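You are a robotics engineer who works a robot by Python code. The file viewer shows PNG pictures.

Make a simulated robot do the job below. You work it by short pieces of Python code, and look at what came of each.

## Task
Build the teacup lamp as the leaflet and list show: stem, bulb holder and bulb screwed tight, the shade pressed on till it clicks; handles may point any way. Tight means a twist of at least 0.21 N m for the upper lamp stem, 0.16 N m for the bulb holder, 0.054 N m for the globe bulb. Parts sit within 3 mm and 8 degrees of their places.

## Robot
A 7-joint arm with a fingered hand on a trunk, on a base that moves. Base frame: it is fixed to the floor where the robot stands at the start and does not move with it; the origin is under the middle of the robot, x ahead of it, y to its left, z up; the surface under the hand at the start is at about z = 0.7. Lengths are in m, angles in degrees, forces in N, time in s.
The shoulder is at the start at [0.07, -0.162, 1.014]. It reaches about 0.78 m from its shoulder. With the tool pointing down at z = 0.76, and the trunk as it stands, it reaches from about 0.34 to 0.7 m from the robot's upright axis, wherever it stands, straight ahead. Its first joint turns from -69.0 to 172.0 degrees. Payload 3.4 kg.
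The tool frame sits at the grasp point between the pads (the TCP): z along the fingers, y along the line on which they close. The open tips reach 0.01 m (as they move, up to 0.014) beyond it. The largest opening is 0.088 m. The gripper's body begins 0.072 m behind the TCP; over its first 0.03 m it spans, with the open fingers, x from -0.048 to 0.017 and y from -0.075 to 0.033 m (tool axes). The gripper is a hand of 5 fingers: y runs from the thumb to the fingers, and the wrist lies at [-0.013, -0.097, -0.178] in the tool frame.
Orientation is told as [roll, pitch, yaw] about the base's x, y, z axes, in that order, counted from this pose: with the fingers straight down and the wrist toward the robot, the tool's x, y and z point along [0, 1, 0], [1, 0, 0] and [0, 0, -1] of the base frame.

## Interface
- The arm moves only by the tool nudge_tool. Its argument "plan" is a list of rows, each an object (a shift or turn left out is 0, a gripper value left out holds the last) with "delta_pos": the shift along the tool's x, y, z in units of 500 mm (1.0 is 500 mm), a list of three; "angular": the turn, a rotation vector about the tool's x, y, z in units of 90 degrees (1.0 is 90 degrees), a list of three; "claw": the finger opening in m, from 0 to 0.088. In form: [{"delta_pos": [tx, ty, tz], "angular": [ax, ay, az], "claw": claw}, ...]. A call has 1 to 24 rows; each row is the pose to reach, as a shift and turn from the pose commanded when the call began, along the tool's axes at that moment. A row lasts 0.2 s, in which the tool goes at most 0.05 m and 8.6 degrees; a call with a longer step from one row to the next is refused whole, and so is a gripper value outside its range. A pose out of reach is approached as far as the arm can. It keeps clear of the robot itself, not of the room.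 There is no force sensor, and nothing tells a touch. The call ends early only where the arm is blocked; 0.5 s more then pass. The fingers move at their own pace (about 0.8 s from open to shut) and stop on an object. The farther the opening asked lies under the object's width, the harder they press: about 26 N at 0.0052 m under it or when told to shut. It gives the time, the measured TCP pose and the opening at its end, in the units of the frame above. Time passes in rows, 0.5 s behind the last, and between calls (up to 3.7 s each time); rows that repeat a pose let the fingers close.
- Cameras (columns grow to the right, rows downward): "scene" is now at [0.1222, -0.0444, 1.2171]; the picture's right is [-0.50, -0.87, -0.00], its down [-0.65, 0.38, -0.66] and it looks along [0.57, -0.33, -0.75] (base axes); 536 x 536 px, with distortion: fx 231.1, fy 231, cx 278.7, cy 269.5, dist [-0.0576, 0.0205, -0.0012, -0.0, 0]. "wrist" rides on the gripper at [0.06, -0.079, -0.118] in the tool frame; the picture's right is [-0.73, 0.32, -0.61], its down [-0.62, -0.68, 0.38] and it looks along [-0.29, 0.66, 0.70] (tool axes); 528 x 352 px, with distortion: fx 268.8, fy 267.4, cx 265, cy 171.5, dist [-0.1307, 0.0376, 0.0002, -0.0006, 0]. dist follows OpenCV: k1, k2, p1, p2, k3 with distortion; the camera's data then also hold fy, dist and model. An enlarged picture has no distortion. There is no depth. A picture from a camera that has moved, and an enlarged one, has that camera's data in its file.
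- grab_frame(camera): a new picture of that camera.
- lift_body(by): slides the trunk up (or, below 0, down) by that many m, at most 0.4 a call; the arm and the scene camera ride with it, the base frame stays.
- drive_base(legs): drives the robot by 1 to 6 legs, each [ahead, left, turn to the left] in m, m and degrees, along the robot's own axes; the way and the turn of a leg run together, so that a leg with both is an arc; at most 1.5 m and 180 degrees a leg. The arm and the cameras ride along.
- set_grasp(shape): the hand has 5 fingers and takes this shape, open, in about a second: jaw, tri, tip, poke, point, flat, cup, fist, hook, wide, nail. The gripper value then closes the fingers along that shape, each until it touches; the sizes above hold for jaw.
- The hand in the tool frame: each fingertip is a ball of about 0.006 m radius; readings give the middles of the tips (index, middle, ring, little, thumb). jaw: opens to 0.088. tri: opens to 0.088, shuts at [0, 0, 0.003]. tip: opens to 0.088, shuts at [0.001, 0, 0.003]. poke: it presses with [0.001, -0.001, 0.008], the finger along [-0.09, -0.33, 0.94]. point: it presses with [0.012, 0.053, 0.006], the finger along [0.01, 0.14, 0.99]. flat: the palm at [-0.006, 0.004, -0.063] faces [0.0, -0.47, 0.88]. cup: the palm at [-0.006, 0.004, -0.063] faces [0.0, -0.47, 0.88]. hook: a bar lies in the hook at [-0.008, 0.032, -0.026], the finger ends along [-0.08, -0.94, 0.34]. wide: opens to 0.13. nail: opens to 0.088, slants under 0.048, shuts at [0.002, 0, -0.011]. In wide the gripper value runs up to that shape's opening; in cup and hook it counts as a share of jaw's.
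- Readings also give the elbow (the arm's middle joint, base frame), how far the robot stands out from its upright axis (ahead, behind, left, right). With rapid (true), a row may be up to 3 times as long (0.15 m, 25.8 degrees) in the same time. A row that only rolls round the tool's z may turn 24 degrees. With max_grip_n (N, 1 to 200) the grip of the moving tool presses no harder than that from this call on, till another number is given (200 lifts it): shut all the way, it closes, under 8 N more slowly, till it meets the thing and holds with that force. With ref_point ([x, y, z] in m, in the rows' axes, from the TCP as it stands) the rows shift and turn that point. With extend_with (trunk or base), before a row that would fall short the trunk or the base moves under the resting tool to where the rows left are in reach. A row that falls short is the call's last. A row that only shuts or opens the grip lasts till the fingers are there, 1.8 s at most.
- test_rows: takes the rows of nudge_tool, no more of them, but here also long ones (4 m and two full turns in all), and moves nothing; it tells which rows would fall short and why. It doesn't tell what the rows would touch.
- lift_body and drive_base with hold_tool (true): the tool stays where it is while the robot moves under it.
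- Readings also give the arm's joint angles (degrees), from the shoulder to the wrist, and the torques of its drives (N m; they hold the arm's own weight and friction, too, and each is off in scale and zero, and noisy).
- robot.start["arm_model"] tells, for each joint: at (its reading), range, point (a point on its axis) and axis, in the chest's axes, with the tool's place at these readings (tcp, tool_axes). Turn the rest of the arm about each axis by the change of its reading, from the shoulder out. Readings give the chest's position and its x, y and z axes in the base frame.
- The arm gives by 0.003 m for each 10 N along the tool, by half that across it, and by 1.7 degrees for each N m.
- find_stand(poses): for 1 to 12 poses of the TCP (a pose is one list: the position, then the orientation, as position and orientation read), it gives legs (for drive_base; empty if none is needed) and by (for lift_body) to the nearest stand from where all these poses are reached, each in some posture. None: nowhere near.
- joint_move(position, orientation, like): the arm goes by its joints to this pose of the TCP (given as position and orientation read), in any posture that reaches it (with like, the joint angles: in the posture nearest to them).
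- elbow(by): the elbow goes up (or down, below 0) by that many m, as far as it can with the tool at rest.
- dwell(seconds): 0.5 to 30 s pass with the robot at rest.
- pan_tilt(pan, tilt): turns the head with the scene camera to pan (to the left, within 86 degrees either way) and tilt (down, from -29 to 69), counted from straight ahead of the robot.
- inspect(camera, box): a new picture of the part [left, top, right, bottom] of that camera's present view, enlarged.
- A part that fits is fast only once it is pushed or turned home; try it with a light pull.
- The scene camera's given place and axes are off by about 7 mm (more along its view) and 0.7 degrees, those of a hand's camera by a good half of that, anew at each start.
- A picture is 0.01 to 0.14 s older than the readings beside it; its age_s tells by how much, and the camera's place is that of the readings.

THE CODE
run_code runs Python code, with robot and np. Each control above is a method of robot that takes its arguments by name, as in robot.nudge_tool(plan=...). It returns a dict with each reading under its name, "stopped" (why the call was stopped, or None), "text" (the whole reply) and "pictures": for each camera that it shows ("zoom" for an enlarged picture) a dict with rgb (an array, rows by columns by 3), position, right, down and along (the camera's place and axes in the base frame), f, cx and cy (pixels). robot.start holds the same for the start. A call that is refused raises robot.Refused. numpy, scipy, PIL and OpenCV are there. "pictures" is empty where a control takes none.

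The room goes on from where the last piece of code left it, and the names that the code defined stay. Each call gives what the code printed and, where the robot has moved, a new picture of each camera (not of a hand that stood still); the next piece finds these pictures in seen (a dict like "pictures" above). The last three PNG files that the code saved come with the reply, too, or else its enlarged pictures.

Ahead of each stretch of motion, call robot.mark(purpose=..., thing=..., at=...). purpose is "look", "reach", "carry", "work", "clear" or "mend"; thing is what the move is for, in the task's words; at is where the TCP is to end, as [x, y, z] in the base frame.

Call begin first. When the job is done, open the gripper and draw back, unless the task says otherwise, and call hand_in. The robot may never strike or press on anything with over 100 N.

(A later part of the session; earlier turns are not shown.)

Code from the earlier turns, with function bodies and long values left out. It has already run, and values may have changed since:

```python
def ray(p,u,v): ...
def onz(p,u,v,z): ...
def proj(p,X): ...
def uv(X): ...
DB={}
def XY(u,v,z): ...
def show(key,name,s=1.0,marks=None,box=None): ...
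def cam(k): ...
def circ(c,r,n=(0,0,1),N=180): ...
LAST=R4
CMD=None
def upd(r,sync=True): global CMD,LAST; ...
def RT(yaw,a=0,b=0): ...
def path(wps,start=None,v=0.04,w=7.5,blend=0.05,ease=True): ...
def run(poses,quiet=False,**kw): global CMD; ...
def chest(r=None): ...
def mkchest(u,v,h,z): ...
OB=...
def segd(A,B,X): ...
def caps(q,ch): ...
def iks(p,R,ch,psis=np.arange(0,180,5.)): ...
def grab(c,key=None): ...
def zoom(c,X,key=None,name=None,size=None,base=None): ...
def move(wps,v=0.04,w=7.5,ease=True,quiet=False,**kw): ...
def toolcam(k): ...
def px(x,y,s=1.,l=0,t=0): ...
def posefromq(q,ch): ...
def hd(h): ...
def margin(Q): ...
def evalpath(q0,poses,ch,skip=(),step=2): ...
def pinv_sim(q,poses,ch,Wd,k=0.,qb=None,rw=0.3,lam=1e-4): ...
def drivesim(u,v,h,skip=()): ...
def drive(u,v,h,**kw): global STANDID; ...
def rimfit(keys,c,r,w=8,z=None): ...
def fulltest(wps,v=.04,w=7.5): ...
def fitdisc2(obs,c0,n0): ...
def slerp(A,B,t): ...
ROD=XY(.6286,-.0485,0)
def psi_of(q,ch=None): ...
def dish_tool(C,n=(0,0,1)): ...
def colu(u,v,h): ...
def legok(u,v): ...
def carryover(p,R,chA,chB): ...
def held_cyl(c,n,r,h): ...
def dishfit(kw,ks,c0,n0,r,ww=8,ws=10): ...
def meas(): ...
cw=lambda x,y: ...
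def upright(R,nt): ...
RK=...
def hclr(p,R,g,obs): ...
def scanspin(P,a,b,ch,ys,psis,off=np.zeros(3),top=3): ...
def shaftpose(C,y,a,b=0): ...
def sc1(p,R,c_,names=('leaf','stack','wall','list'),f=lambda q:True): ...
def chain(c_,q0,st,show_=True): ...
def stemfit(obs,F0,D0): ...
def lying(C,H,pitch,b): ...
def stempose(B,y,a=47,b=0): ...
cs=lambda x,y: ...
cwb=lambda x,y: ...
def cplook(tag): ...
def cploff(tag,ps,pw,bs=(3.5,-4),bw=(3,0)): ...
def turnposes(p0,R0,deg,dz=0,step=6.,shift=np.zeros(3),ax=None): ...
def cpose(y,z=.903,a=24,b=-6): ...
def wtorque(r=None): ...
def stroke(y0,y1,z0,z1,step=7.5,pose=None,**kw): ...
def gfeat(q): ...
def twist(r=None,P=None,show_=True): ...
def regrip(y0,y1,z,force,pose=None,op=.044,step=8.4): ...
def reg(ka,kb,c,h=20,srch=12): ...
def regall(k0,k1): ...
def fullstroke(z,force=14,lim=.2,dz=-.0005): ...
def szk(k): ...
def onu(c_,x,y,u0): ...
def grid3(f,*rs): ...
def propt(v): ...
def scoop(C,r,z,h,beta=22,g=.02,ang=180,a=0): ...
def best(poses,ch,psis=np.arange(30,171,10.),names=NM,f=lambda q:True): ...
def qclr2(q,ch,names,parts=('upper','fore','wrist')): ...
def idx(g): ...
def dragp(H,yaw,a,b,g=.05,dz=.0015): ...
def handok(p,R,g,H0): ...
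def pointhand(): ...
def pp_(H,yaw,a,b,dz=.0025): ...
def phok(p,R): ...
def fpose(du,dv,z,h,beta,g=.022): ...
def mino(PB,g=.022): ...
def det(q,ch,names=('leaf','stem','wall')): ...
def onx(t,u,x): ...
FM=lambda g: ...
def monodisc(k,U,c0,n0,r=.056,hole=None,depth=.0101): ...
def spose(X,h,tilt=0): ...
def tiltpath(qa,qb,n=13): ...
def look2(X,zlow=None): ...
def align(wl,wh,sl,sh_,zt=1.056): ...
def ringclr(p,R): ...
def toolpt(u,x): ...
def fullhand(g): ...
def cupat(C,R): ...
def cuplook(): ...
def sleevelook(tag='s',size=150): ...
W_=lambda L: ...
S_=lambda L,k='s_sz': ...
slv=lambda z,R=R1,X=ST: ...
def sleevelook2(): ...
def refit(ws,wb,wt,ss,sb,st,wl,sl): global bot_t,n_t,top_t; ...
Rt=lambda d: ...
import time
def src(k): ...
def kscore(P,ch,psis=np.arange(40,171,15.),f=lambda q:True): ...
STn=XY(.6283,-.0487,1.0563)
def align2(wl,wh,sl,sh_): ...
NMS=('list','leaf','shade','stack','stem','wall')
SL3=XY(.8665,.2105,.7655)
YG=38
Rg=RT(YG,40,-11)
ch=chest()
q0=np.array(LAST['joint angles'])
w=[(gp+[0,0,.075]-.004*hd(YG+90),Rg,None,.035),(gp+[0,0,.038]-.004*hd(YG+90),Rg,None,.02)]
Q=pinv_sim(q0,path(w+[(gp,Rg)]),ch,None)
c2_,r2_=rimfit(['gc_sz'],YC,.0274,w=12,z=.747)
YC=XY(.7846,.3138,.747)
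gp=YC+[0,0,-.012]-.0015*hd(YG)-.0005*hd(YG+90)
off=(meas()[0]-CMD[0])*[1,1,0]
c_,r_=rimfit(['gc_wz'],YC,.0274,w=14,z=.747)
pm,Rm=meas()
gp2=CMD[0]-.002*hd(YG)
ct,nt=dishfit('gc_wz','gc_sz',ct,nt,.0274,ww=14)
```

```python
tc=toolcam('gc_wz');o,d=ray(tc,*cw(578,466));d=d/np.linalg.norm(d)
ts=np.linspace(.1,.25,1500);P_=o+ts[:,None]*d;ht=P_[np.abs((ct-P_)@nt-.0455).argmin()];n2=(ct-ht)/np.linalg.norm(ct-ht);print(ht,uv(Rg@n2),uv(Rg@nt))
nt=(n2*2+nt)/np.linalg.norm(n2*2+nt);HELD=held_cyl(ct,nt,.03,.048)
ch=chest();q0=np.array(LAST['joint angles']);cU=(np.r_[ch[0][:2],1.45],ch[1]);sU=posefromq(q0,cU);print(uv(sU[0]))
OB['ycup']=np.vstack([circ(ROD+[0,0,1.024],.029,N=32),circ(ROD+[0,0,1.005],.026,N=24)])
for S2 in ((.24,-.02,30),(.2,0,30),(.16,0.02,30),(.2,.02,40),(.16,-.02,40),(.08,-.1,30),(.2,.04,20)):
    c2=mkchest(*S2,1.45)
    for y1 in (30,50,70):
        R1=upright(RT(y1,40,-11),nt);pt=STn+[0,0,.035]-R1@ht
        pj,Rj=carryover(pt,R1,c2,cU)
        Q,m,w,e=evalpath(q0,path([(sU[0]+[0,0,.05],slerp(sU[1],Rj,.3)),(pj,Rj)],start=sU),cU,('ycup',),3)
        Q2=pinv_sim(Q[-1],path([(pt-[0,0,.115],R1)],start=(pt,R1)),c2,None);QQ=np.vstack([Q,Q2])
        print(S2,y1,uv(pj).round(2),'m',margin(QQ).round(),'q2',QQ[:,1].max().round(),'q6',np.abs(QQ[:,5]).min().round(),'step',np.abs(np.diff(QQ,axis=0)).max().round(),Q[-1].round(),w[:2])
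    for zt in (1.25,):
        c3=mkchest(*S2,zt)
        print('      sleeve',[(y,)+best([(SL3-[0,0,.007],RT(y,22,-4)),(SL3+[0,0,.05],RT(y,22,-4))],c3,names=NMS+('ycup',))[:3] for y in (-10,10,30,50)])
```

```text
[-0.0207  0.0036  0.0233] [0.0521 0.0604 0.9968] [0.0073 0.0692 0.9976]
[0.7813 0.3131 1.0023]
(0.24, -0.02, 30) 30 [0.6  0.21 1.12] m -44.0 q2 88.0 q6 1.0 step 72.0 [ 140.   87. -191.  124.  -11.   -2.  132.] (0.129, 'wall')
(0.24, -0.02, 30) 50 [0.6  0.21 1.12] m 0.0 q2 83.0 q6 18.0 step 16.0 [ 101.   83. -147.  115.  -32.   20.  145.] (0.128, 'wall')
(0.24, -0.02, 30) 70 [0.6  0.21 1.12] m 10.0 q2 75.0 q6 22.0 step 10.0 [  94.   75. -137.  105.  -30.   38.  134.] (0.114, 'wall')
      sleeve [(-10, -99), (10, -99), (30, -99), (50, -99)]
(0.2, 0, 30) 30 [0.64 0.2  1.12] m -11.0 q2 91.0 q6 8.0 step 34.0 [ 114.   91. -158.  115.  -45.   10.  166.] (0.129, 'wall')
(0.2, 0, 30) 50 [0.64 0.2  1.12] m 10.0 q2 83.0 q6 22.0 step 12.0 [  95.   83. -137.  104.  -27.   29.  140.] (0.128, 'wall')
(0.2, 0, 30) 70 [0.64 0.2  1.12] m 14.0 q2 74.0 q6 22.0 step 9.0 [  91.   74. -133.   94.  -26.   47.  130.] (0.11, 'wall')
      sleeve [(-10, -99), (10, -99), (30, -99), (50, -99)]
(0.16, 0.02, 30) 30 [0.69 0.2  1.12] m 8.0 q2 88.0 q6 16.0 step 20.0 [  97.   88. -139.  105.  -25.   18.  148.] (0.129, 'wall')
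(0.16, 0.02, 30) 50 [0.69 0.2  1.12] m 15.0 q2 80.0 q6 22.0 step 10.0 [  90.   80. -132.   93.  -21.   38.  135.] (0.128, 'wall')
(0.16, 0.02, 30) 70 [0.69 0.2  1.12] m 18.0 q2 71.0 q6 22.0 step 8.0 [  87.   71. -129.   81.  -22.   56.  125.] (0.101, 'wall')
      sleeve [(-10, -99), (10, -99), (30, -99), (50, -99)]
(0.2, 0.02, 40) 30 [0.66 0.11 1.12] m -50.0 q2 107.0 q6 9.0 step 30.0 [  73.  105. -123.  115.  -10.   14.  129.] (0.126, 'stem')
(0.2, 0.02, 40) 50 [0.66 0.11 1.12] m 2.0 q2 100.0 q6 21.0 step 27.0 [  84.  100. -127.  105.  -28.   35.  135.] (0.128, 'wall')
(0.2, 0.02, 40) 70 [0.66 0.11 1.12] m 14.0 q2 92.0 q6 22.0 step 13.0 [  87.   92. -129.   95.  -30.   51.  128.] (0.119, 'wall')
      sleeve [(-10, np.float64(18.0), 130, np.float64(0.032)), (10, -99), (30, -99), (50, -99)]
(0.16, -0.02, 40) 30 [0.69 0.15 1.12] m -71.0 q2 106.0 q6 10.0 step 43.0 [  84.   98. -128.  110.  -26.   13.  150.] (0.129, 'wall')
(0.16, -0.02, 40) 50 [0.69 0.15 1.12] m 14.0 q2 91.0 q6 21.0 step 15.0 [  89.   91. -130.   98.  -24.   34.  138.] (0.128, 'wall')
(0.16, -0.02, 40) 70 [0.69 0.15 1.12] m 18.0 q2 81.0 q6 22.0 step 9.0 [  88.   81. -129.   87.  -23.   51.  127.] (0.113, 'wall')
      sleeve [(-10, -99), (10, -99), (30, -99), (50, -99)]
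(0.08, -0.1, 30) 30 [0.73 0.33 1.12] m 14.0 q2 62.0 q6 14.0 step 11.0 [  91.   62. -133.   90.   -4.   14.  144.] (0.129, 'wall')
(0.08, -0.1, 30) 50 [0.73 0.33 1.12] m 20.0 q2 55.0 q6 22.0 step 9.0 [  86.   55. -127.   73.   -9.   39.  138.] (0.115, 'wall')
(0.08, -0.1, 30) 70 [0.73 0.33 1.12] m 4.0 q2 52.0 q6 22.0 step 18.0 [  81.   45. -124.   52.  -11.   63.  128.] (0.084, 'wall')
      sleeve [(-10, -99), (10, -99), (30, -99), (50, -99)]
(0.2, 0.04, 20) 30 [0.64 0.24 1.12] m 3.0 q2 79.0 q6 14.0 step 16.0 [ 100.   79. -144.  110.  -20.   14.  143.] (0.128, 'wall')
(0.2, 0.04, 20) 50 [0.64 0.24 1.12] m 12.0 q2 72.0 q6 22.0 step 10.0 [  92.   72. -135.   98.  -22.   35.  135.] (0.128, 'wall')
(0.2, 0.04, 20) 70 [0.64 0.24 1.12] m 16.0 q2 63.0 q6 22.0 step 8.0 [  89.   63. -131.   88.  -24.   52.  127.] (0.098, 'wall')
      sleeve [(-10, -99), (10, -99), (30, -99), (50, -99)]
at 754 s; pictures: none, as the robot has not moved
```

```python
res=[];t0=time.time()
for u in (.16,.2,.24,.28):
 for v in (-.02,.03,.08,.12):
  if legok(u,v)<.03: continue
  for h in (25,35,45,55):
   if colu(u,v,h)>.268: continue
   cH=mkchest(u,v,h,1.45)
   th=max((best([(ROD+[0,0,1.125],RT(y,22,-4)),(ROD+[0,0,1.03],RT(y,22,-4))],cH,psis=np.arange(90,141,15.),names=('list','leaf'),f=lambda q:abs(q[5])>15)[0],y) for y in (50,75,100))
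   cu=max((best([(ROD+[0,0,1.125],RT(y,40,-11)),(ROD+[0,0,1.01],RT(y,40,-11))],cH,psis=np.arange(90,141,15.),names=('list','leaf'),f=lambda q:abs(q[5])>15)[0],y) for y in (50,70))
   for zt in (1.2,1.26):
    c_=mkchest(u,v,h,zt)
    for y0 in (-15,10,35,60):
        a=best([(SL3-[0,0,.007],RT(y0,22,-4)),(SL3+[0,0,.04],RT(y0,22,-4))],c_,psis=np.arange(100,161,15.),names=NMS+('ycup',))
        if a[0]>12: res.append((min(a[0],th[0],cu[0]),u,v,h,zt,y0,a,th,cu))
print(time.time()-t0)
for r in sorted(res,key=lambda x:-x[0])[:16]: print(str(r).replace('np.float64',''))
```

```text
15.081833839416504
((18.7), 0.16, 0.12, 25, 1.2, -15, ((18.7), 115, (0.038), [[65.0, 18.0, -112.0, 27.0, 73.0, -22.0, 85.0], [74.0, 26.0, -114.0, 46.0, 60.0, -29.0, 100.0]]), ((30.7), 50), ((25.5), 50))
((18.1), 0.2, 0.12, 25, 1.26, -15, ((18.1), 115, (0.047), [[58.0, 16.0, -112.0, 26.0, 55.0, -19.0, 102.0], [67.0, 26.0, -114.0, 50.0, 43.0, -29.0, 117.0]]), ((23.5), 75), ((24.2), 50))
((18.1), 0.28, 0.08, 25, 1.26, -15, ((18.1), 115, (0.03), [[63.0, 21.0, -119.0, 60.0, 25.0, -38.0, 142.0], [70.0, 26.0, -120.0, 72.0, 27.0, -44.0, 142.0]]), ((20.0), 100), ((22.6), 70))
((17.1), 0.16, 0.08, 35, 1.2, -15, ((17.1), 130, (0.037), [[70.0, 27.0, -126.0, 38.0, 65.0, -21.0, 110.0], [80.0, 33.0, -130.0, 53.0, 59.0, -27.0, 118.0]]), ((18.5), 75), ((20.1), 50))
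((16.7), 0.28, 0.08, 25, 1.26, 35, ((16.7), 130, (0.028), [[63.0, 19.0, -127.0, 34.0, 2.0, 17.0, 131.0], [73.0, 26.0, -130.0, 54.0, -11.0, 10.0, 146.0]]), ((20.0), 100), ((22.6), 70))
((15.2), 0.2, 0.08, 35, 1.26, -15, ((22.3), 115, (0.037), [[58.0, 26.0, -109.0, 37.0, 41.0, -24.0, 119.0], [66.0, 35.0, -111.0, 55.0, 38.0, -32.0, 125.0]]), ((15.2), 75), ((17.2), 50))
((15.1), 0.16, 0.03, 45, 1.2, -15, ((17.7), 130, (0.029), [[69.0, 35.0, -124.0, 41.0, 60.0, -24.0, 117.0], [79.0, 40.0, -129.0, 55.0, 56.0, -29.0, 123.0]]), ((15.1), 75), ((15.1), 50))
((15.1), 0.28, 0.03, 35, 1.26, -15, ((20.2), 115, (0.034), [[62.0, 27.0, -117.0, 61.0, 25.0, -41.0, 145.0], [69.0, 32.0, -118.0, 73.0, 28.0, -47.0, 145.0]]), ((15.5), 100), ((15.1), 70))
((15.1), 0.28, 0.03, 35, 1.26, 10, ((17.1), 115, (0.029), [[60.0, 31.0, -113.0, 57.0, 24.0, -20.0, 121.0], [67.0, 37.0, -115.0, 70.0, 27.0, -26.0, 120.0]]), ((15.5), 100), ((15.1), 70))
((14.9), 0.24, 0.03, 35, 1.26, -15, ((14.9), 130, (0.039), [[65.0, 20.0, -130.0, 46.0, 39.0, -29.0, 143.0], [75.0, 26.0, -132.0, 61.0, 38.0, -35.0, 146.0]]), ((21.8), 100), ((24.8), 70))
((14.9), 0.24, 0.08, 25, 1.26, 10, ((14.9), 130, (0.025), [[63.0, 16.0, -129.0, 33.0, 108.0, -5.0, 46.0], [73.0, 23.0, -131.0, 53.0, 48.0, -10.0, 107.0]]), ((31.2), 75), ((26.2), 50))
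((14.3), 0.24, 0.03, 25, 1.26, -15, ((14.3), 115, (0.028), [[59.0, 4.0, -119.0, 22.0, 53.0, -25.0, 113.0], [68.0, 14.0, -119.0, 48.0, 43.0, -36.0, 127.0]]), ((28.8), 75), ((32.4), 50))
((14.3), 0.28, -0.02, 35, 1.26, 10, ((14.3), 130, (0.032), [[66.0, 19.0, -131.0, 46.0, 31.0, -15.0, 132.0], [75.0, 24.0, -133.0, 61.0, 31.0, -21.0, 135.0]]), ((22.9), 100), ((26.5), 70))
((14.2), 0.24, -0.02, 35, 1.26, -15, ((14.2), 130, (0.024), [[61.0, 8.0, -131.0, 24.0, 62.0, -25.0, 123.0], [73.0, 16.0, -132.0, 49.0, 49.0, -33.0, 138.0]]), ((27.6), 100), ((31.8), 70))
((14.0), 0.2, 0.08, 25, 1.2, -15, ((14.0), 130, (0.024), [[74.0, 17.0, -132.0, 46.0, 54.0, -26.0, 124.0], [82.0, 21.0, -133.0, 59.0, 53.0, -30.0, 127.0]]), ((31.2), 50), ((30.2), 50))
((14.0), 0.2, 0.08, 35, 1.2, -15, ((14.0), 130, (0.029), [[75.0, 33.0, -130.0, 59.0, 41.0, -29.0, 137.0], [84.0, 37.0, -133.0, 69.0, 43.0, -33.0, 136.0]]), ((15.2), 75), ((17.2), 50))
at 754 s; pictures: none, as the robot has not moved
```

```python
cs=np.array(DB['gc_s']['position']);CAMC=ch[1].T@(cs-ch[0]);print('cam in chest',CAMC)
def sight(q,c_,X):
    o=c_[0]+c_[1]@CAMC;L=o+np.linspace(0,.93,60)[:,None]*(np.array(X)-o)
    return min((round(segd(A,B,L)-r,3),k) for k,(A,B,r) in caps(q,c_).items() if k in ('upper','fore','wrist','cam','palm2'))
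for S2 in ((.22,.11,26),(.21,.12,22),(.25,.09,24)):
    print(S2,round(colu(*S2),3),round(legok(*S2[:2]),3));c2=mkchest(*S2,1.45)
    for y1 in (45,60):
        R1=upright(RT(y1,40,-11),nt);pt=STn+[0,0,.035]-R1@ht
        pj,Rj=carryover(pt,R1,c2,cU)
        Q,m,w,e=evalpath(q0,path([(sU[0]+[0,0,.05],slerp(sU[1],Rj,.3)),(pj,Rj)],start=sU),cU,('ycup',),3)
        Q2=pinv_sim(Q[-1],path([(pt-[0,0,.115],R1)],start=(pt,R1)),c2,None);QQ=np.vstack([Q,Q2])
        print('  ',y1,uv(pj).round(2),'m',margin(QQ).round(),'q2',QQ[:,1].max().round(),'q6',np.abs(QQ[:,5]).min().round(),'step',np.abs(np.diff(QQ,axis=0)).max().round(),Q[-1].round(),Q2[-1].round(),round(psi_of(Q2[-1])),w[:2],sight(Q[-1],c2,STn))
    for zt in (1.22,1.26):
      c3=mkchest(*S2,zt)
      print('      sleeve',zt,str([(y,)+best([(SL3-[0,0,.007],RT(y,22,-4)),(SL3+[0,0,.04],RT(y,22,-4))],c3,psis=np.arange(100,161,8.),names=NMS+('ycup',)) for y in (-15,35,50)]).replace('np.float64','').replace('.0,',','))
    for y in (60,75,90):
        for psi,q,m in iks(STn+[0,0,.06],RT(y,22,-4),c2,(105,120)):
            if q[1]<88 and q[5]>0: print('      thread',y,psi,q.round(),sight(q,c2,STn))
```

```text
cam in chest [ 0.1159 -0.0464  0.1992]
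(0.22, 0.11, 26) 0.174 0.033
   45 [0.66 0.12 1.12] m 12.0 q2 94.0 q6 22.0 step 17.0 [  87.   94. -129.  100.  -29.   41.  134.] [  63.   73. -131.   79.   15.   41.   92.] 150 (0.128, 'wall') (np.float64(0.052), 'upper')
   60 [0.66 0.12 1.12] m 15.0 q2 87.0 q6 22.0 step 10.0 [  88.   87. -130.   93.  -29.   53.  126.] [  63.   69. -128.   72.   -0.   50.   97.] 148 (0.113, 'wall') (np.float64(0.052), 'upper')
      sleeve 1.22 [(-15, (15.1), 124, (0.025), [[70, 25, -125, 56, 37, -29, 134.0], [79, 30, -127, 68, 39, -34, 134.0]]), (35, -99), (50, -99)]
      sleeve 1.26 [(-15, (21.6), 124, (0.044), [[63, 20, -123, 41, 39, -23, 130.0], [72, 26, -125, 58, 37, -30, 134.0]]), (35, -99), (50, -99)]
      thread 60 105 [-58.  77.  29. 109. -66.  46. 143.] (np.float64(0.052), 'upper')
      thread 75 105 [-37.  81.  10. 104. -61.  55. 130.] (np.float64(0.052), 'upper')
      thread 90 105 [  3.  83. -30. 100. -59.  63. 119.] (np.float64(0.052), 'upper')
      thread 90 120 [ 108.   84. -145.  100.  -46.   54.  110.] (np.float64(0.052), 'upper')
(0.21, 0.12, 22) 0.158 0.03
   45 [0.67 0.15 1.12] m 15.0 q2 88.0 q6 22.0 step 12.0 [  89.   88. -130.   96.  -26.   43.  132.] [  62.   69. -126.   75.    7.   43.   99.] 145 (0.127, 'wall') (np.float64(0.06), 'upper')
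   60 [0.67 0.15 1.12] m 17.0 q2 80.0 q6 22.0 step 9.0 [  88.   80. -130.   88.  -27.   55.  125.] [  63.   64. -126.   66.   -4.   54.  101.] 142 (0.105, 'wall') (np.float64(0.06), 'upper')
      sleeve 1.22 [(-15, (17.4), 124, (0.029), [[70, 20, -125, 48, 45, -26, 125.0], [78, 24, -127, 61, 44, -31, 127.0]]), (35, -99), (50, -99)]
      sleeve 1.26 [(-15, (19.7), 124, (0.051), [[61, 12, -124, 28, 57, -18, 110.0], [71, 21, -126, 50, 44, -27, 125.0]]), (35, -99), (50, -99)]
      thread 60 105 [-30.  82.   2. 105. -63.  46. 141.] (np.float64(0.06), 'upper')
      thread 75 105 [ 12.  83. -39.  99. -59.  56. 128.] (np.float64(0.06), 'upper')
      thread 75 120 [ 105.   83. -142.   99.  -44.   46.  118.] (np.float64(0.06), 'upper')
      thread 90 105 [ 44.  80. -71.  95. -57.  65. 117.] (np.float64(0.06), 'upper')
      thread 90 120 [  97.   78. -134.   95.  -44.   56.  108.] (np.float64(0.06), 'upper')
(0.25, 0.09, 24) 0.201 0.037
   45 [0.62 0.14 1.12] m 8.0 q2 94.0 q6 22.0 step 19.0 [  90.   94. -133.  108.  -35.   35.  139.] [  63.   73. -130.   88.   14.   33.   91.] 148 (0.128, 'wall') (np.float64(0.053), 'upper')
   60 [0.62 0.14 1.12] m 12.0 q2 87.0 q6 22.0 step 11.0 [  91.   87. -133.  102.  -34.   46.  131.] [  64.   69. -129.   82.   -3.   42.   99.] 142 (0.117, 'wall') (np.float64(0.053), 'upper')
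      sleeve 1.22 [(-15, (15.8), 124, (0.026), [[72, 22, -128, 62, 33, -35, 141.0], [80, 25, -129, 73, 36, -39, 140.0]]), (35, (7.6), 132, (0.013), [[68, 20, -130, 33, -3, 23, 138.0], [78, 26, -132, 51, -12, 16, 149.0]]), (50, -99)]
      sleeve 1.26 [(-15, (18.9), 124, (0.036), [[65, 17, -127, 49, 33, -29, 140.0], [73, 22, -128, 64, 34, -36, 141.0]]), (35, -99), (50, -99)]
      thread 60 105 [-55.  78.  25. 117. -74.  42. 152.] (np.float64(0.053), 'upper')
      thread 75 105 [-33.  82.   3. 112. -66.  50. 137.] (np.float64(0.053), 'upper')
      thread 90 105 [ 12.  83. -41. 108. -63.  58. 125.] (np.float64(0.053), 'upper')
      thread 90 120 [ 108.   82. -147.  108.  -50.   48.  117.] (np.float64(0.053), 'upper')
at 754 s; pictures: none, as the robot has not moved
```

```python
S2=(.205,.11,22);c2=mkchest(*S2,1.45)
R1=upright(RT(60,40,-11),nt);pt=STn+[0,0,.035]-R1@ht
upd(robot.lift_body(by=1.45-LAST['chest position'][2]))
cU=chest();pj,Rj=carryover(pt,R1,c2,cU);del OB['ycup']
w=[(CMD[0]+[0,0,.05],slerp(CMD[1],Rj,.3),0.0),(pj,Rj,0.0)]
Q,m,w_,e=evalpath(np.array(LAST['joint angles']),path(w),cU,(),2);print(m,w_,Q[-1].round());assert m>8 and w_[0]>.04
move(w,v=.035)
c,l=drivesim(*S2);assert c>.02
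drive(*S2)
pm,Rm=meas();print('hole-top',uv(pm+Rm@ht-STn)*1000,np.array(LAST['fingertips'])[[0,1,4]])
grab('wrist','r_w');grab('scene','r_s');zoom('wrist',pm+Rm@ht,'rh',base=DB['r_w'],size=88);zoom('wrist',pm+Rm@ct,'r_wz',base=DB['r_w'],size=230);zoom('scene',ROD+[0,0,1.06],'r_sz',base=DB['r_s'],size=89)
show('rh','a.png',1.5,marks=proj(toolcam('rh'),ht));show('r_wz','b.png',1.5,marks=proj(toolcam('r_wz'),circ(ct,.0274,nt,N=24)));show('r_sz','c.png',1.8,marks=proj(cam('r_sz'),np.array([pm+Rm@ht,pm+Rm@ct,STn])))
```

```text
18 (0.104, 'wall', 'fore') [  88.   79. -129.   88.  -26.   54.  126.]
t 759.9 stop None pos [ 0.6887 -0.072   1.1217] uv [0.6738 0.1597 1.1217] ori [41.5, 6.5, 67.0] grip 0.0484 tri
  q [86.6, 79.4, -126.8, 89.0, -27.3, 53.7, 126.8] tq [6.15, 0.69, 3.84, 0.1, 0.63, 0.36, 0.02] elbow uv [ 0.6629 -0.0814  1.426 ] base [0.2462, 0.0399, 28.6] chest z 1.448
  meas-cmd mm [0.4 0.4 2. ] deg [ 0.42 -0.39 -0.05]
drive clearance (0.034, 'stem', 'held') legs 0.025
t 761.8 stop None pos [ 0.5829 -0.2551  1.1219] uv [ 0.6345 -0.0481  1.1219] ori [41.5, 6.6, 41.5] grip 0.0484 tri
  q [86.6, 79.3, -126.8, 88.8, -27.2, 53.8, 126.9] tq [5.79, 0.53, 3.5, -0.17, 0.63, 0.4, -0.05] elbow uv [ 0.5226 -0.2631  1.4273] base [0.2277, 0.0332, 3.3] chest z 1.4492
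  meas-cmd mm [0. 0. 0.] deg [0. 0. 0.]
  base uv [0.2043 0.1071 0.    ] 22.6
hole-top [ 6.2615  0.5668 34.2249] [[ 0.0067  0.0276  0.0042]
 [-0.0085  0.0299  0.0043]
 [-0.0001 -0.0315  0.0028]]
at 762 s; pictures: scene, wrist, a.png, b.png, c.png
```

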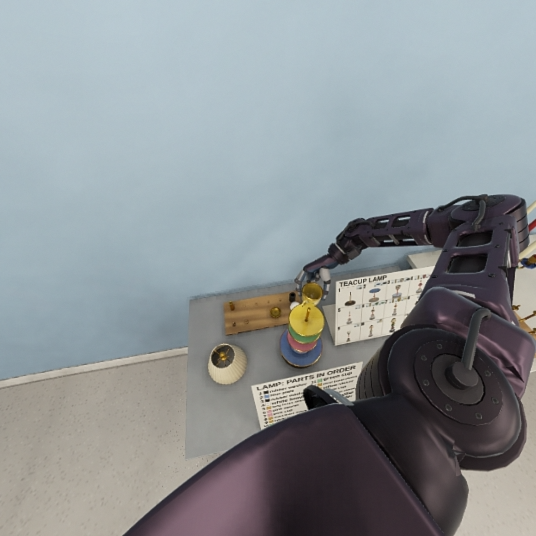

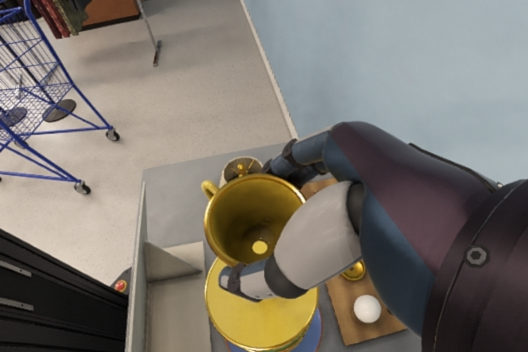

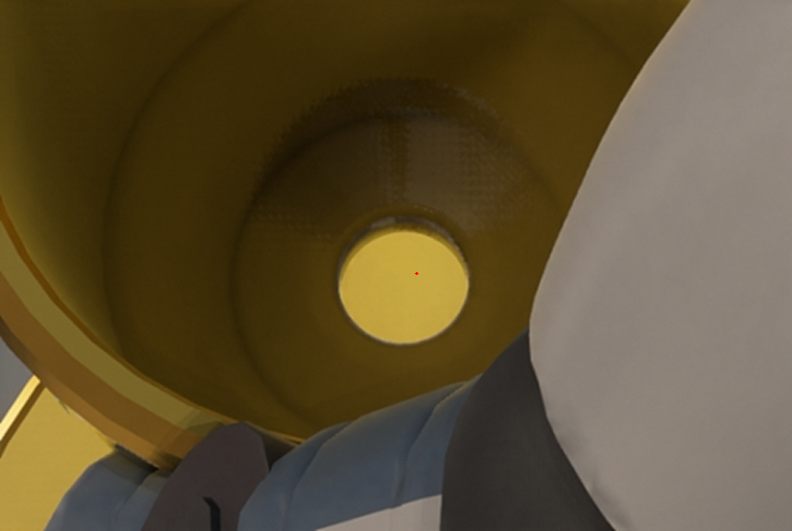

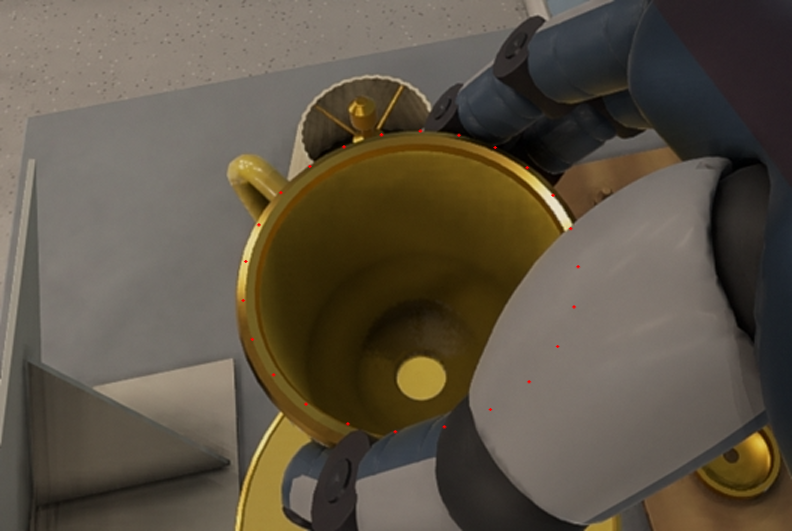

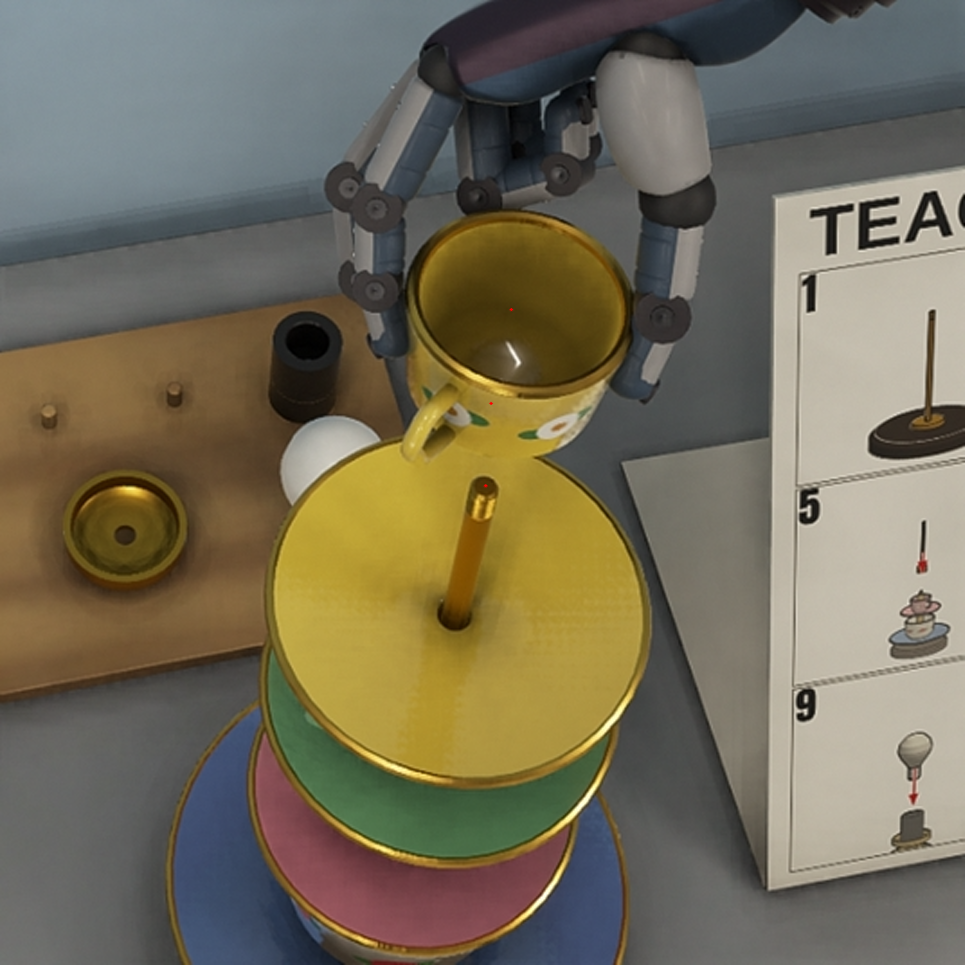

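```python
ct2,nt2=dishfit('r_wz','r_sz',ct,nt,.0274,ww=14,ws=14)
tc=toolcam('rh');o,d=ray(tc,*px(404,284,1.5));d=d/np.linalg.norm(d)
P_=o+ts[:,None]*d;ht2=P_[np.abs((ct2-P_)@nt2-.0455).argmin()];n2=(ct2-ht2)/np.linalg.norm(ct2-ht2);print(ht2,ht,uv(Rm@n2),uv(Rm@nt2),ct2-ct)
print('stem top in scene',uv(onz(cam('r_sz'),*px(484,487,1.8),1.0563)))
```

```text
dish [ 0.6356 -0.0488  1.1335] normal uv [ 0.008 -0.059  0.998] [14, 16] 0.00036 tool [ 0.0067 -0.0014 -0.0095] [ 0.627 -0.162 -0.762]
[-0.0215  0.0037  0.0259] [-0.0207  0.0036  0.0233] [ 0.0465 -0.0228  0.9987] [ 0.0077 -0.0589  0.9982] [-0.0022  0.0001  0.0014]
stem top in scene [ 0.6279 -0.0482  1.0563]
at 762 s; pictures: a.png, b.png
```

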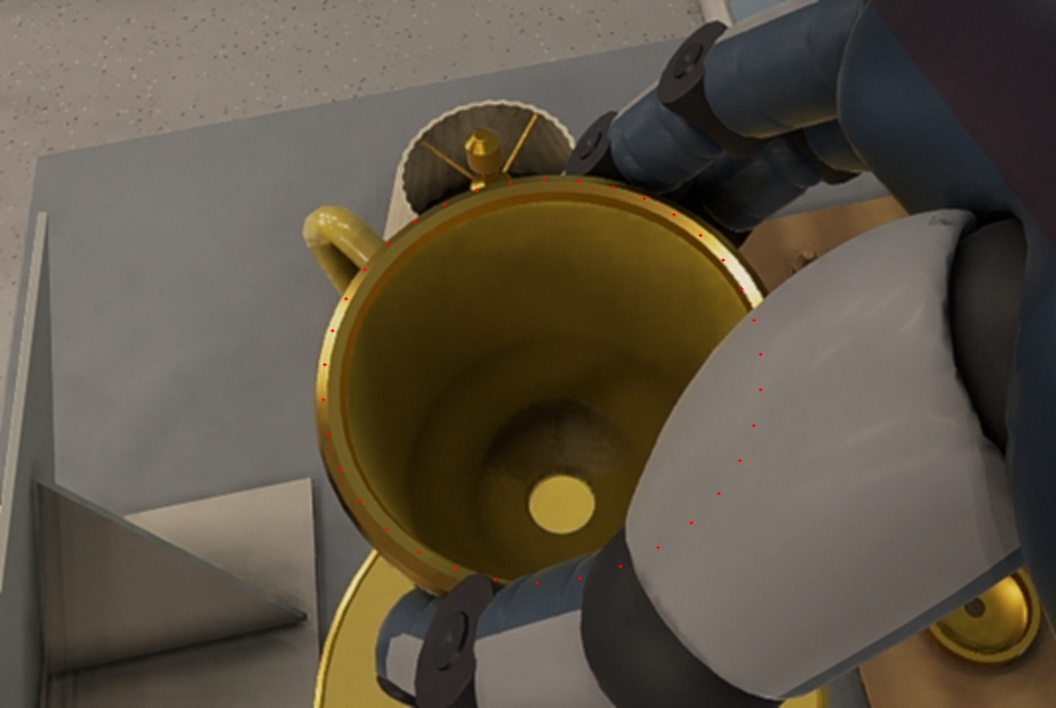

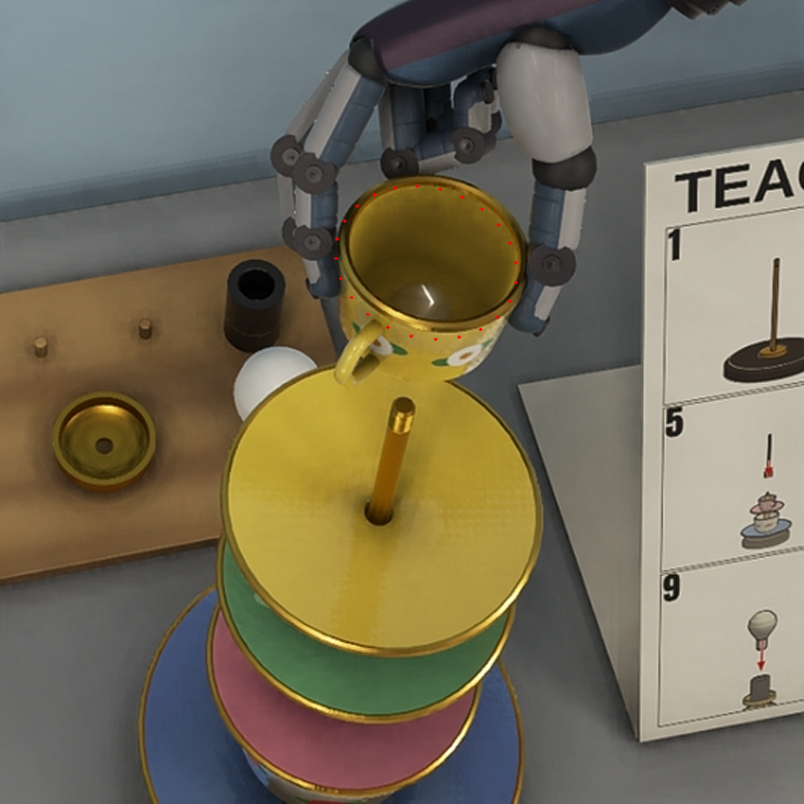

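```python
Uw=[cw(x,y) for x,y in ((326,400),(346,307),(400,242),(480,197),(560,187),(650,205),(720,254),(755,302),(344,480),(398,550),(440,580))]
Us=[px(x,y,1.5) for x,y in ((344,245),(362,205),(400,183),(440,181),(485,199),(515,235),(519,275),(495,310),(450,326),(400,319),(360,290))]
c1,n1,e=fitdisc2([('r_wz',np.array(Uw),.0274),('r_sz',np.array(Us),.0274)],pm+Rm@ct,[0,0,1]);print(uv(c1),uv(n1),e)
ct2,nt2=Rm.T@(c1-pm),Rm.T@n1
ht2=P_[np.abs((ct2-P_)@nt2-.0455).argmin()];n2=(ct2-ht2)/np.linalg.norm(ct2-ht2);print(ht2,ht,uv(Rm@n2),uv(Rm@nt2),ct2-ct,uv(pm+Rm@ht2))
show('r_wz','a.png',2,marks=proj(cam('r_wz'),circ(c1,.0274,n1,N=36)));show('r_sz','b.png',1.5,marks=proj(cam('r_sz'),circ(c1,.0274,n1,N=24)))
```

```text
[ 0.6368 -0.0514  1.1354] [ 0.0706 -0.0504  0.9962] 0.0005278987474762482
[-0.0206  0.0027  0.0241] [-0.0207  0.0036  0.0233] [ 0.0723 -0.0604  0.9956] [ 0.0706 -0.0504  0.9962] [-0.0028 -0.0017 -0.0014] [ 0.6335 -0.0486  1.0901]
at 762 s; pictures: a.png, b.png
```

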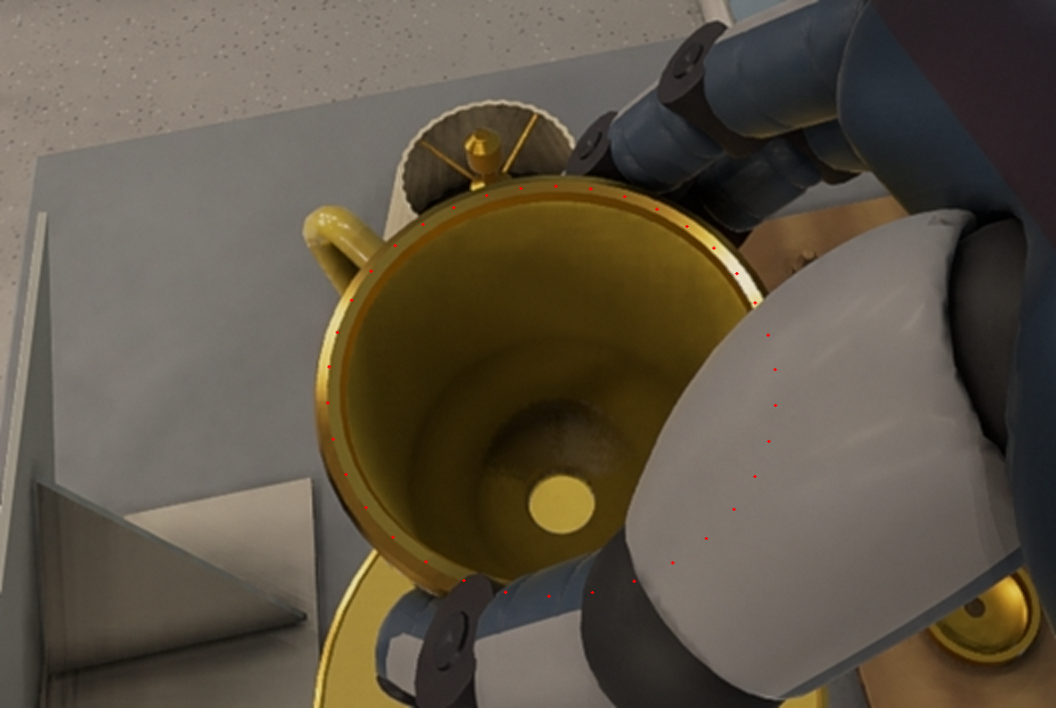

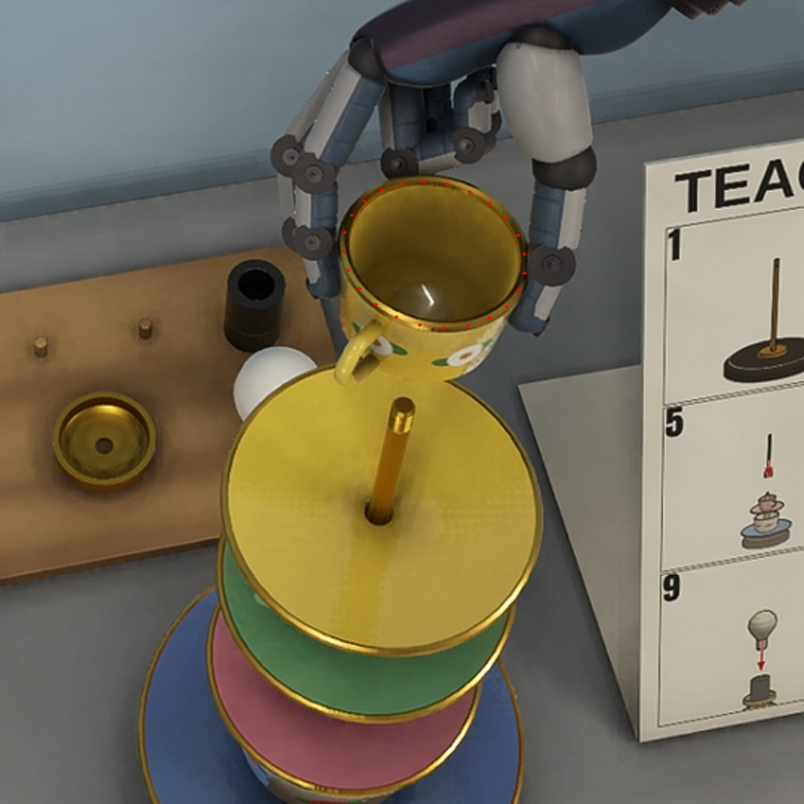

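```python
ct,ht,nt=ct2,ht2,(n2+nt2)/np.linalg.norm(n2+nt2);HELD=held_cyl(ct,nt,.03,.048)
ST2=XY(.6282,-.0484,1.0563)
R1=upright(CMD[1],nt);tgt=ST2+[0,0,.0075]-R1@ht
move([(tgt+[0,0,.014],R1,0.0,.008),(tgt,R1,0.0,.006)],w=3,quiet=True)
print(np.array(LAST['fingertips'])[[0,1,4]],LAST['grip_width']);cuplook()
```

```text
[[ 0.0067  0.0276  0.0042]
 [-0.0085  0.0299  0.0043]
 [-0.0001 -0.0315  0.0028]] 0.0484
hole-ST2 [-1.1867 -0.5715  7.1965]
at 764 s; pictures: scene, wrist, a.png, c.png
```

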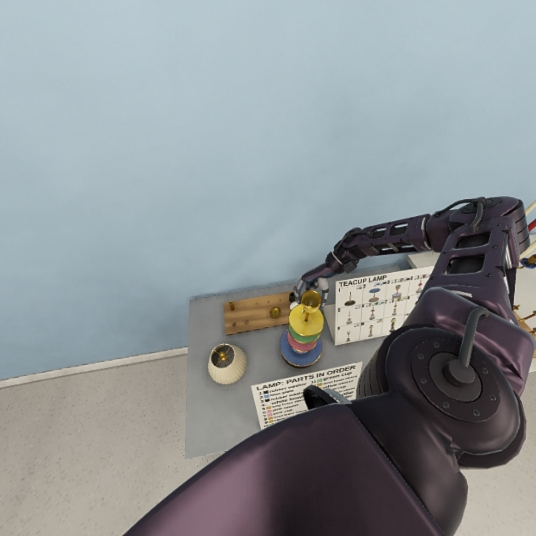

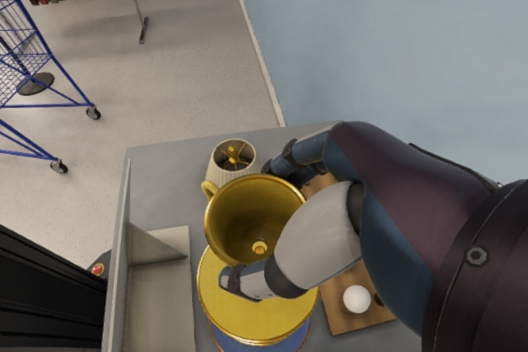

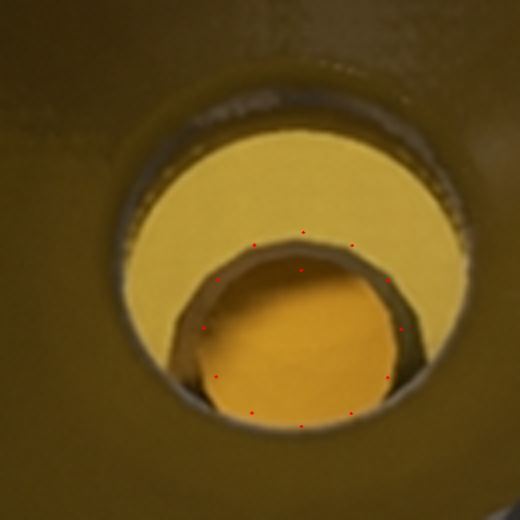

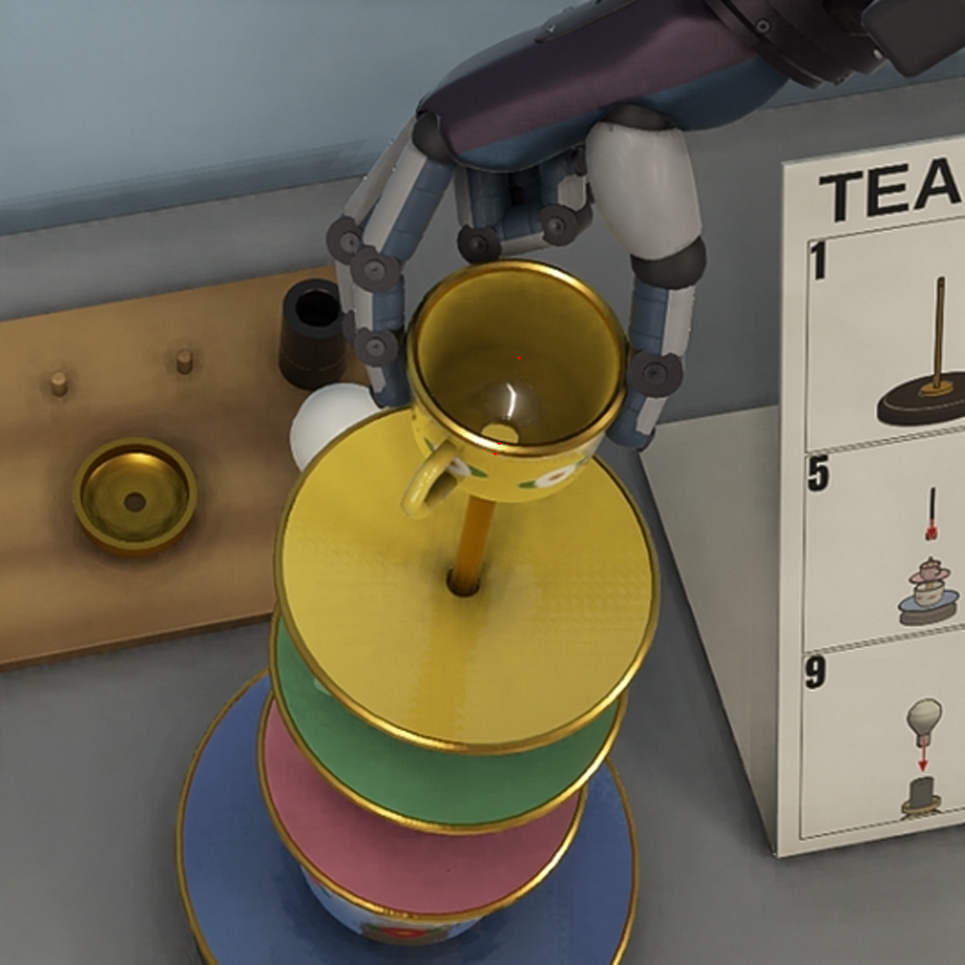

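```python
pm,Rm=meas();Tw=onz(cam('rh'),*px(298,346,4,200,110),1.0563);Hw=onz(cam('rh'),*px(294,265,4,200,110),(pm+Rm@ht)[2]);d=(Tw-Hw)*[1,1,0];print('shift',uv(d)*1000)
assert np.linalg.norm(d)<.002
move([(CMD[0]+d+[0,0,-.003],CMD[1],0.0,.004),(CMD[0]+d+[0,0,-.022],CMD[1],0.0,.005)],quiet=True)
cuplook();print(np.array(LAST['fingertips'])[[0,1,4]])
show('rh','a.png',1.5,marks=proj(toolcam('rh'),circ(ht,.0053,nt,N=12)))
```

```text
shift [ 0.1439  0.0473 -0.    ]
hole-ST2 [  1.1088   0.0406 -13.0137]
[[ 0.0067  0.0276  0.0042]
 [-0.0087  0.0295  0.0041]
 [-0.0001 -0.0309  0.0031]]
at 765 s; pictures: scene, wrist, c.png, a.png
```

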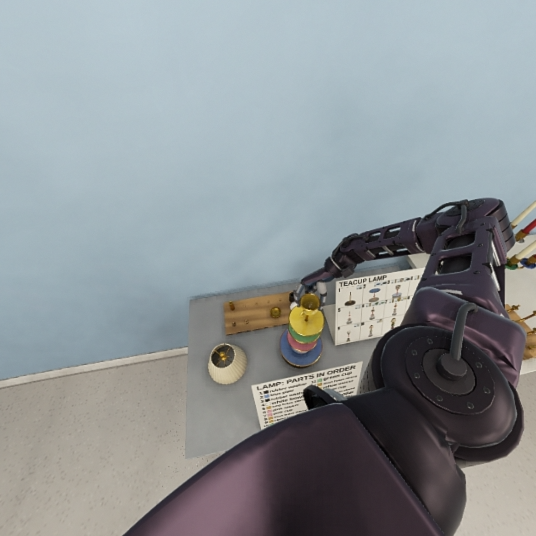

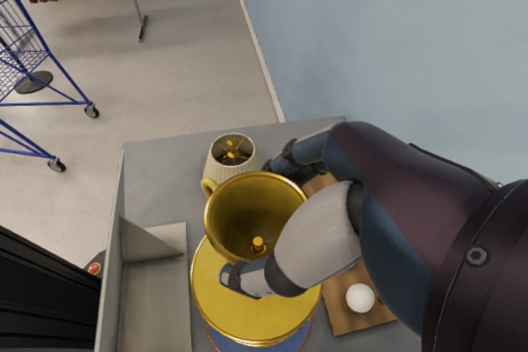

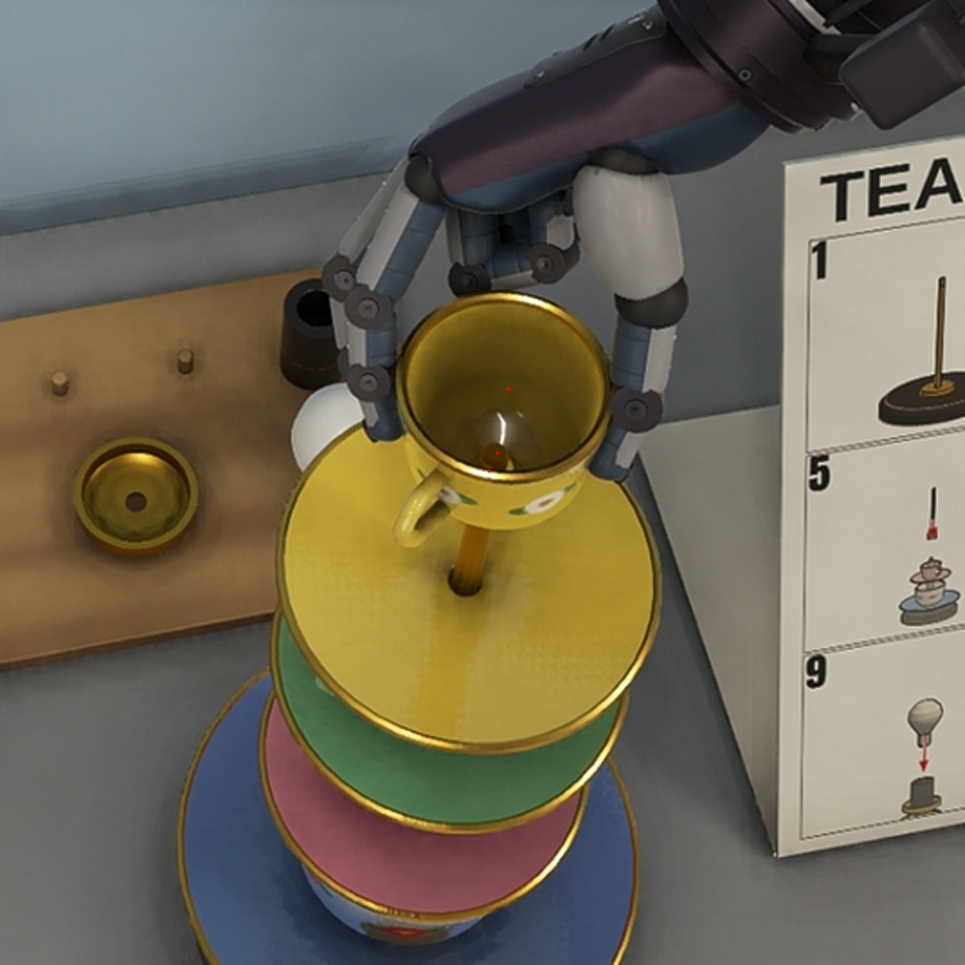

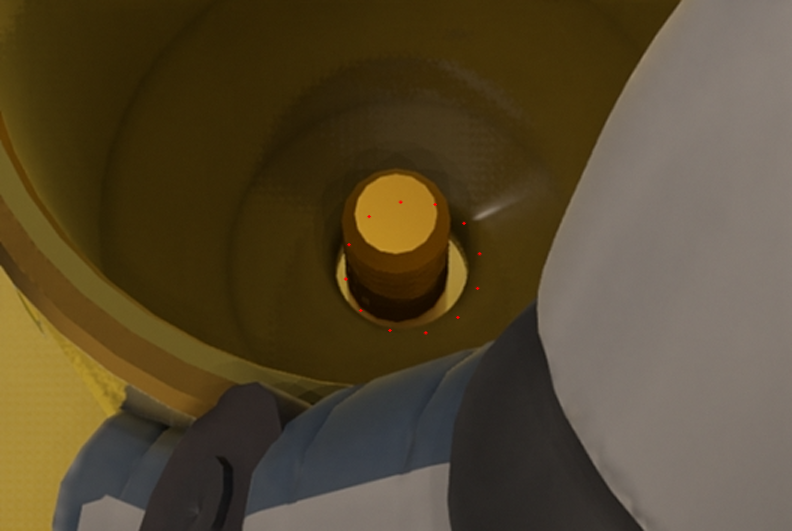

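```python
pm,Rm=meas();zr=(pm+Rm@ct)[2];print('rim z',zr)
dz=1.0245+.0015-zr;R=CMD[1];pb=CMD[0]+XY(-.0003,0,dz)
print({k:round(v,3) for k,v in hclr(pb,R,.076,{'s':OB['ysau'],'stem':OB['stem']}).items()})
move([(pb+[0,0,.014],R,0.0,.018),(pb,R,0.0,.005)],quiet=True)
pm,Rm=meas();print('rim z',(pm+Rm@ct)[2],'hole-ST2',uv(pm+Rm@ht-ST2)*1000,np.array(LAST['fingertips'])[[0,1,4]])
grab('wrist','r_w');zoom('wrist',pm+Rm@ct,'r_wz',base=DB['r_w'],size=230);show('r_wz','c.png',1.2,marks=proj(toolcam('r_wz'),circ(ct,.0274,nt,N=24)))
HELD=None
OB['ycup']=np.vstack([circ(ROD+[0,0,1.024],.029,N=32),circ(ROD+[0,0,1.005],.026,N=24),[ROD+r*hd(135)+[0,0,z] for r in (.035,.044) for z in (1.0,1.01,1.018)]])
OB['stack']=np.vstack([OB['stack'],OB['ycup']]);RK['stack']=OB['stack']
wr=[(pb-.012*hd(150)+[0,0,.022],R,.076,.015),(pb-.055*hd(150)+[0,0,.06],R,.076,.03)]
print([round(hclr(p,R_,.076,{'s':OB['stem']})['s'],3) for p,R_,_ in path(wr)],fulltest(wr))
robot.mark(purpose='clear',thing='yellow cup',at=[float(x) for x in wr[-1][0]])
run([(pb,R,.076)],max_grip_n=200,quiet=True)
move(wr)
grab('wrist','r_w');grab('scene','r_s');zoom('wrist',ROD+[0,0,1.02],'r_wz',base=DB['r_w'],size=230);zoom('scene',ROD+[0,0,1.02],'r_sz',base=DB['r_s'],size=80)
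show('r_wz','a.png',1.5,marks=proj(cam('r_wz'),circ(ROD+[0,0,1.024],.0274,N=24)));show('r_sz','b.png',1.5,marks=proj(cam('r_sz'),circ(ROD+[0,0,1.024],.0274,N=24)))
```

```text
rim z 1.0887803923341004
{'s': 0.012, 'stem': 0.023, 'wall': 0.245, 'floor': 0.283}
rim z 1.0249872140252982 hole-ST2 [ -0.7306  -0.1552 -76.8075] [[ 0.0072  0.0211  0.0035]
 [-0.0073  0.0221  0.0029]
 [ 0.0001 -0.0261  0.002 ]]
[0.025, 0.028, 0.034, 0.039, 0.048, 0.053] every row is in reach
t 770.2 stop None pos [ 0.6126 -0.2935  1.0701] uv [ 0.6752 -0.0745  1.0701] ori [36.3, 7.5, 40.9] grip 0.076 tri
  q [75.1, 70.8, -122.6, 71.6, -20.3, 55.1, 115.0] tq [7.36, 2.81, 3.04, -0.76, 0.43, 0.3, -0.01] elbow uv [ 0.5517 -0.2336  1.4021] base [0.2277, 0.0331, 3.3] chest z 1.4491
  meas-cmd mm [ 0.4 -1.2 -0.6] deg [-0.12  0.1   0.03]
at 770 s; pictures: scene, wrist, c.png, a.png, b.png
```

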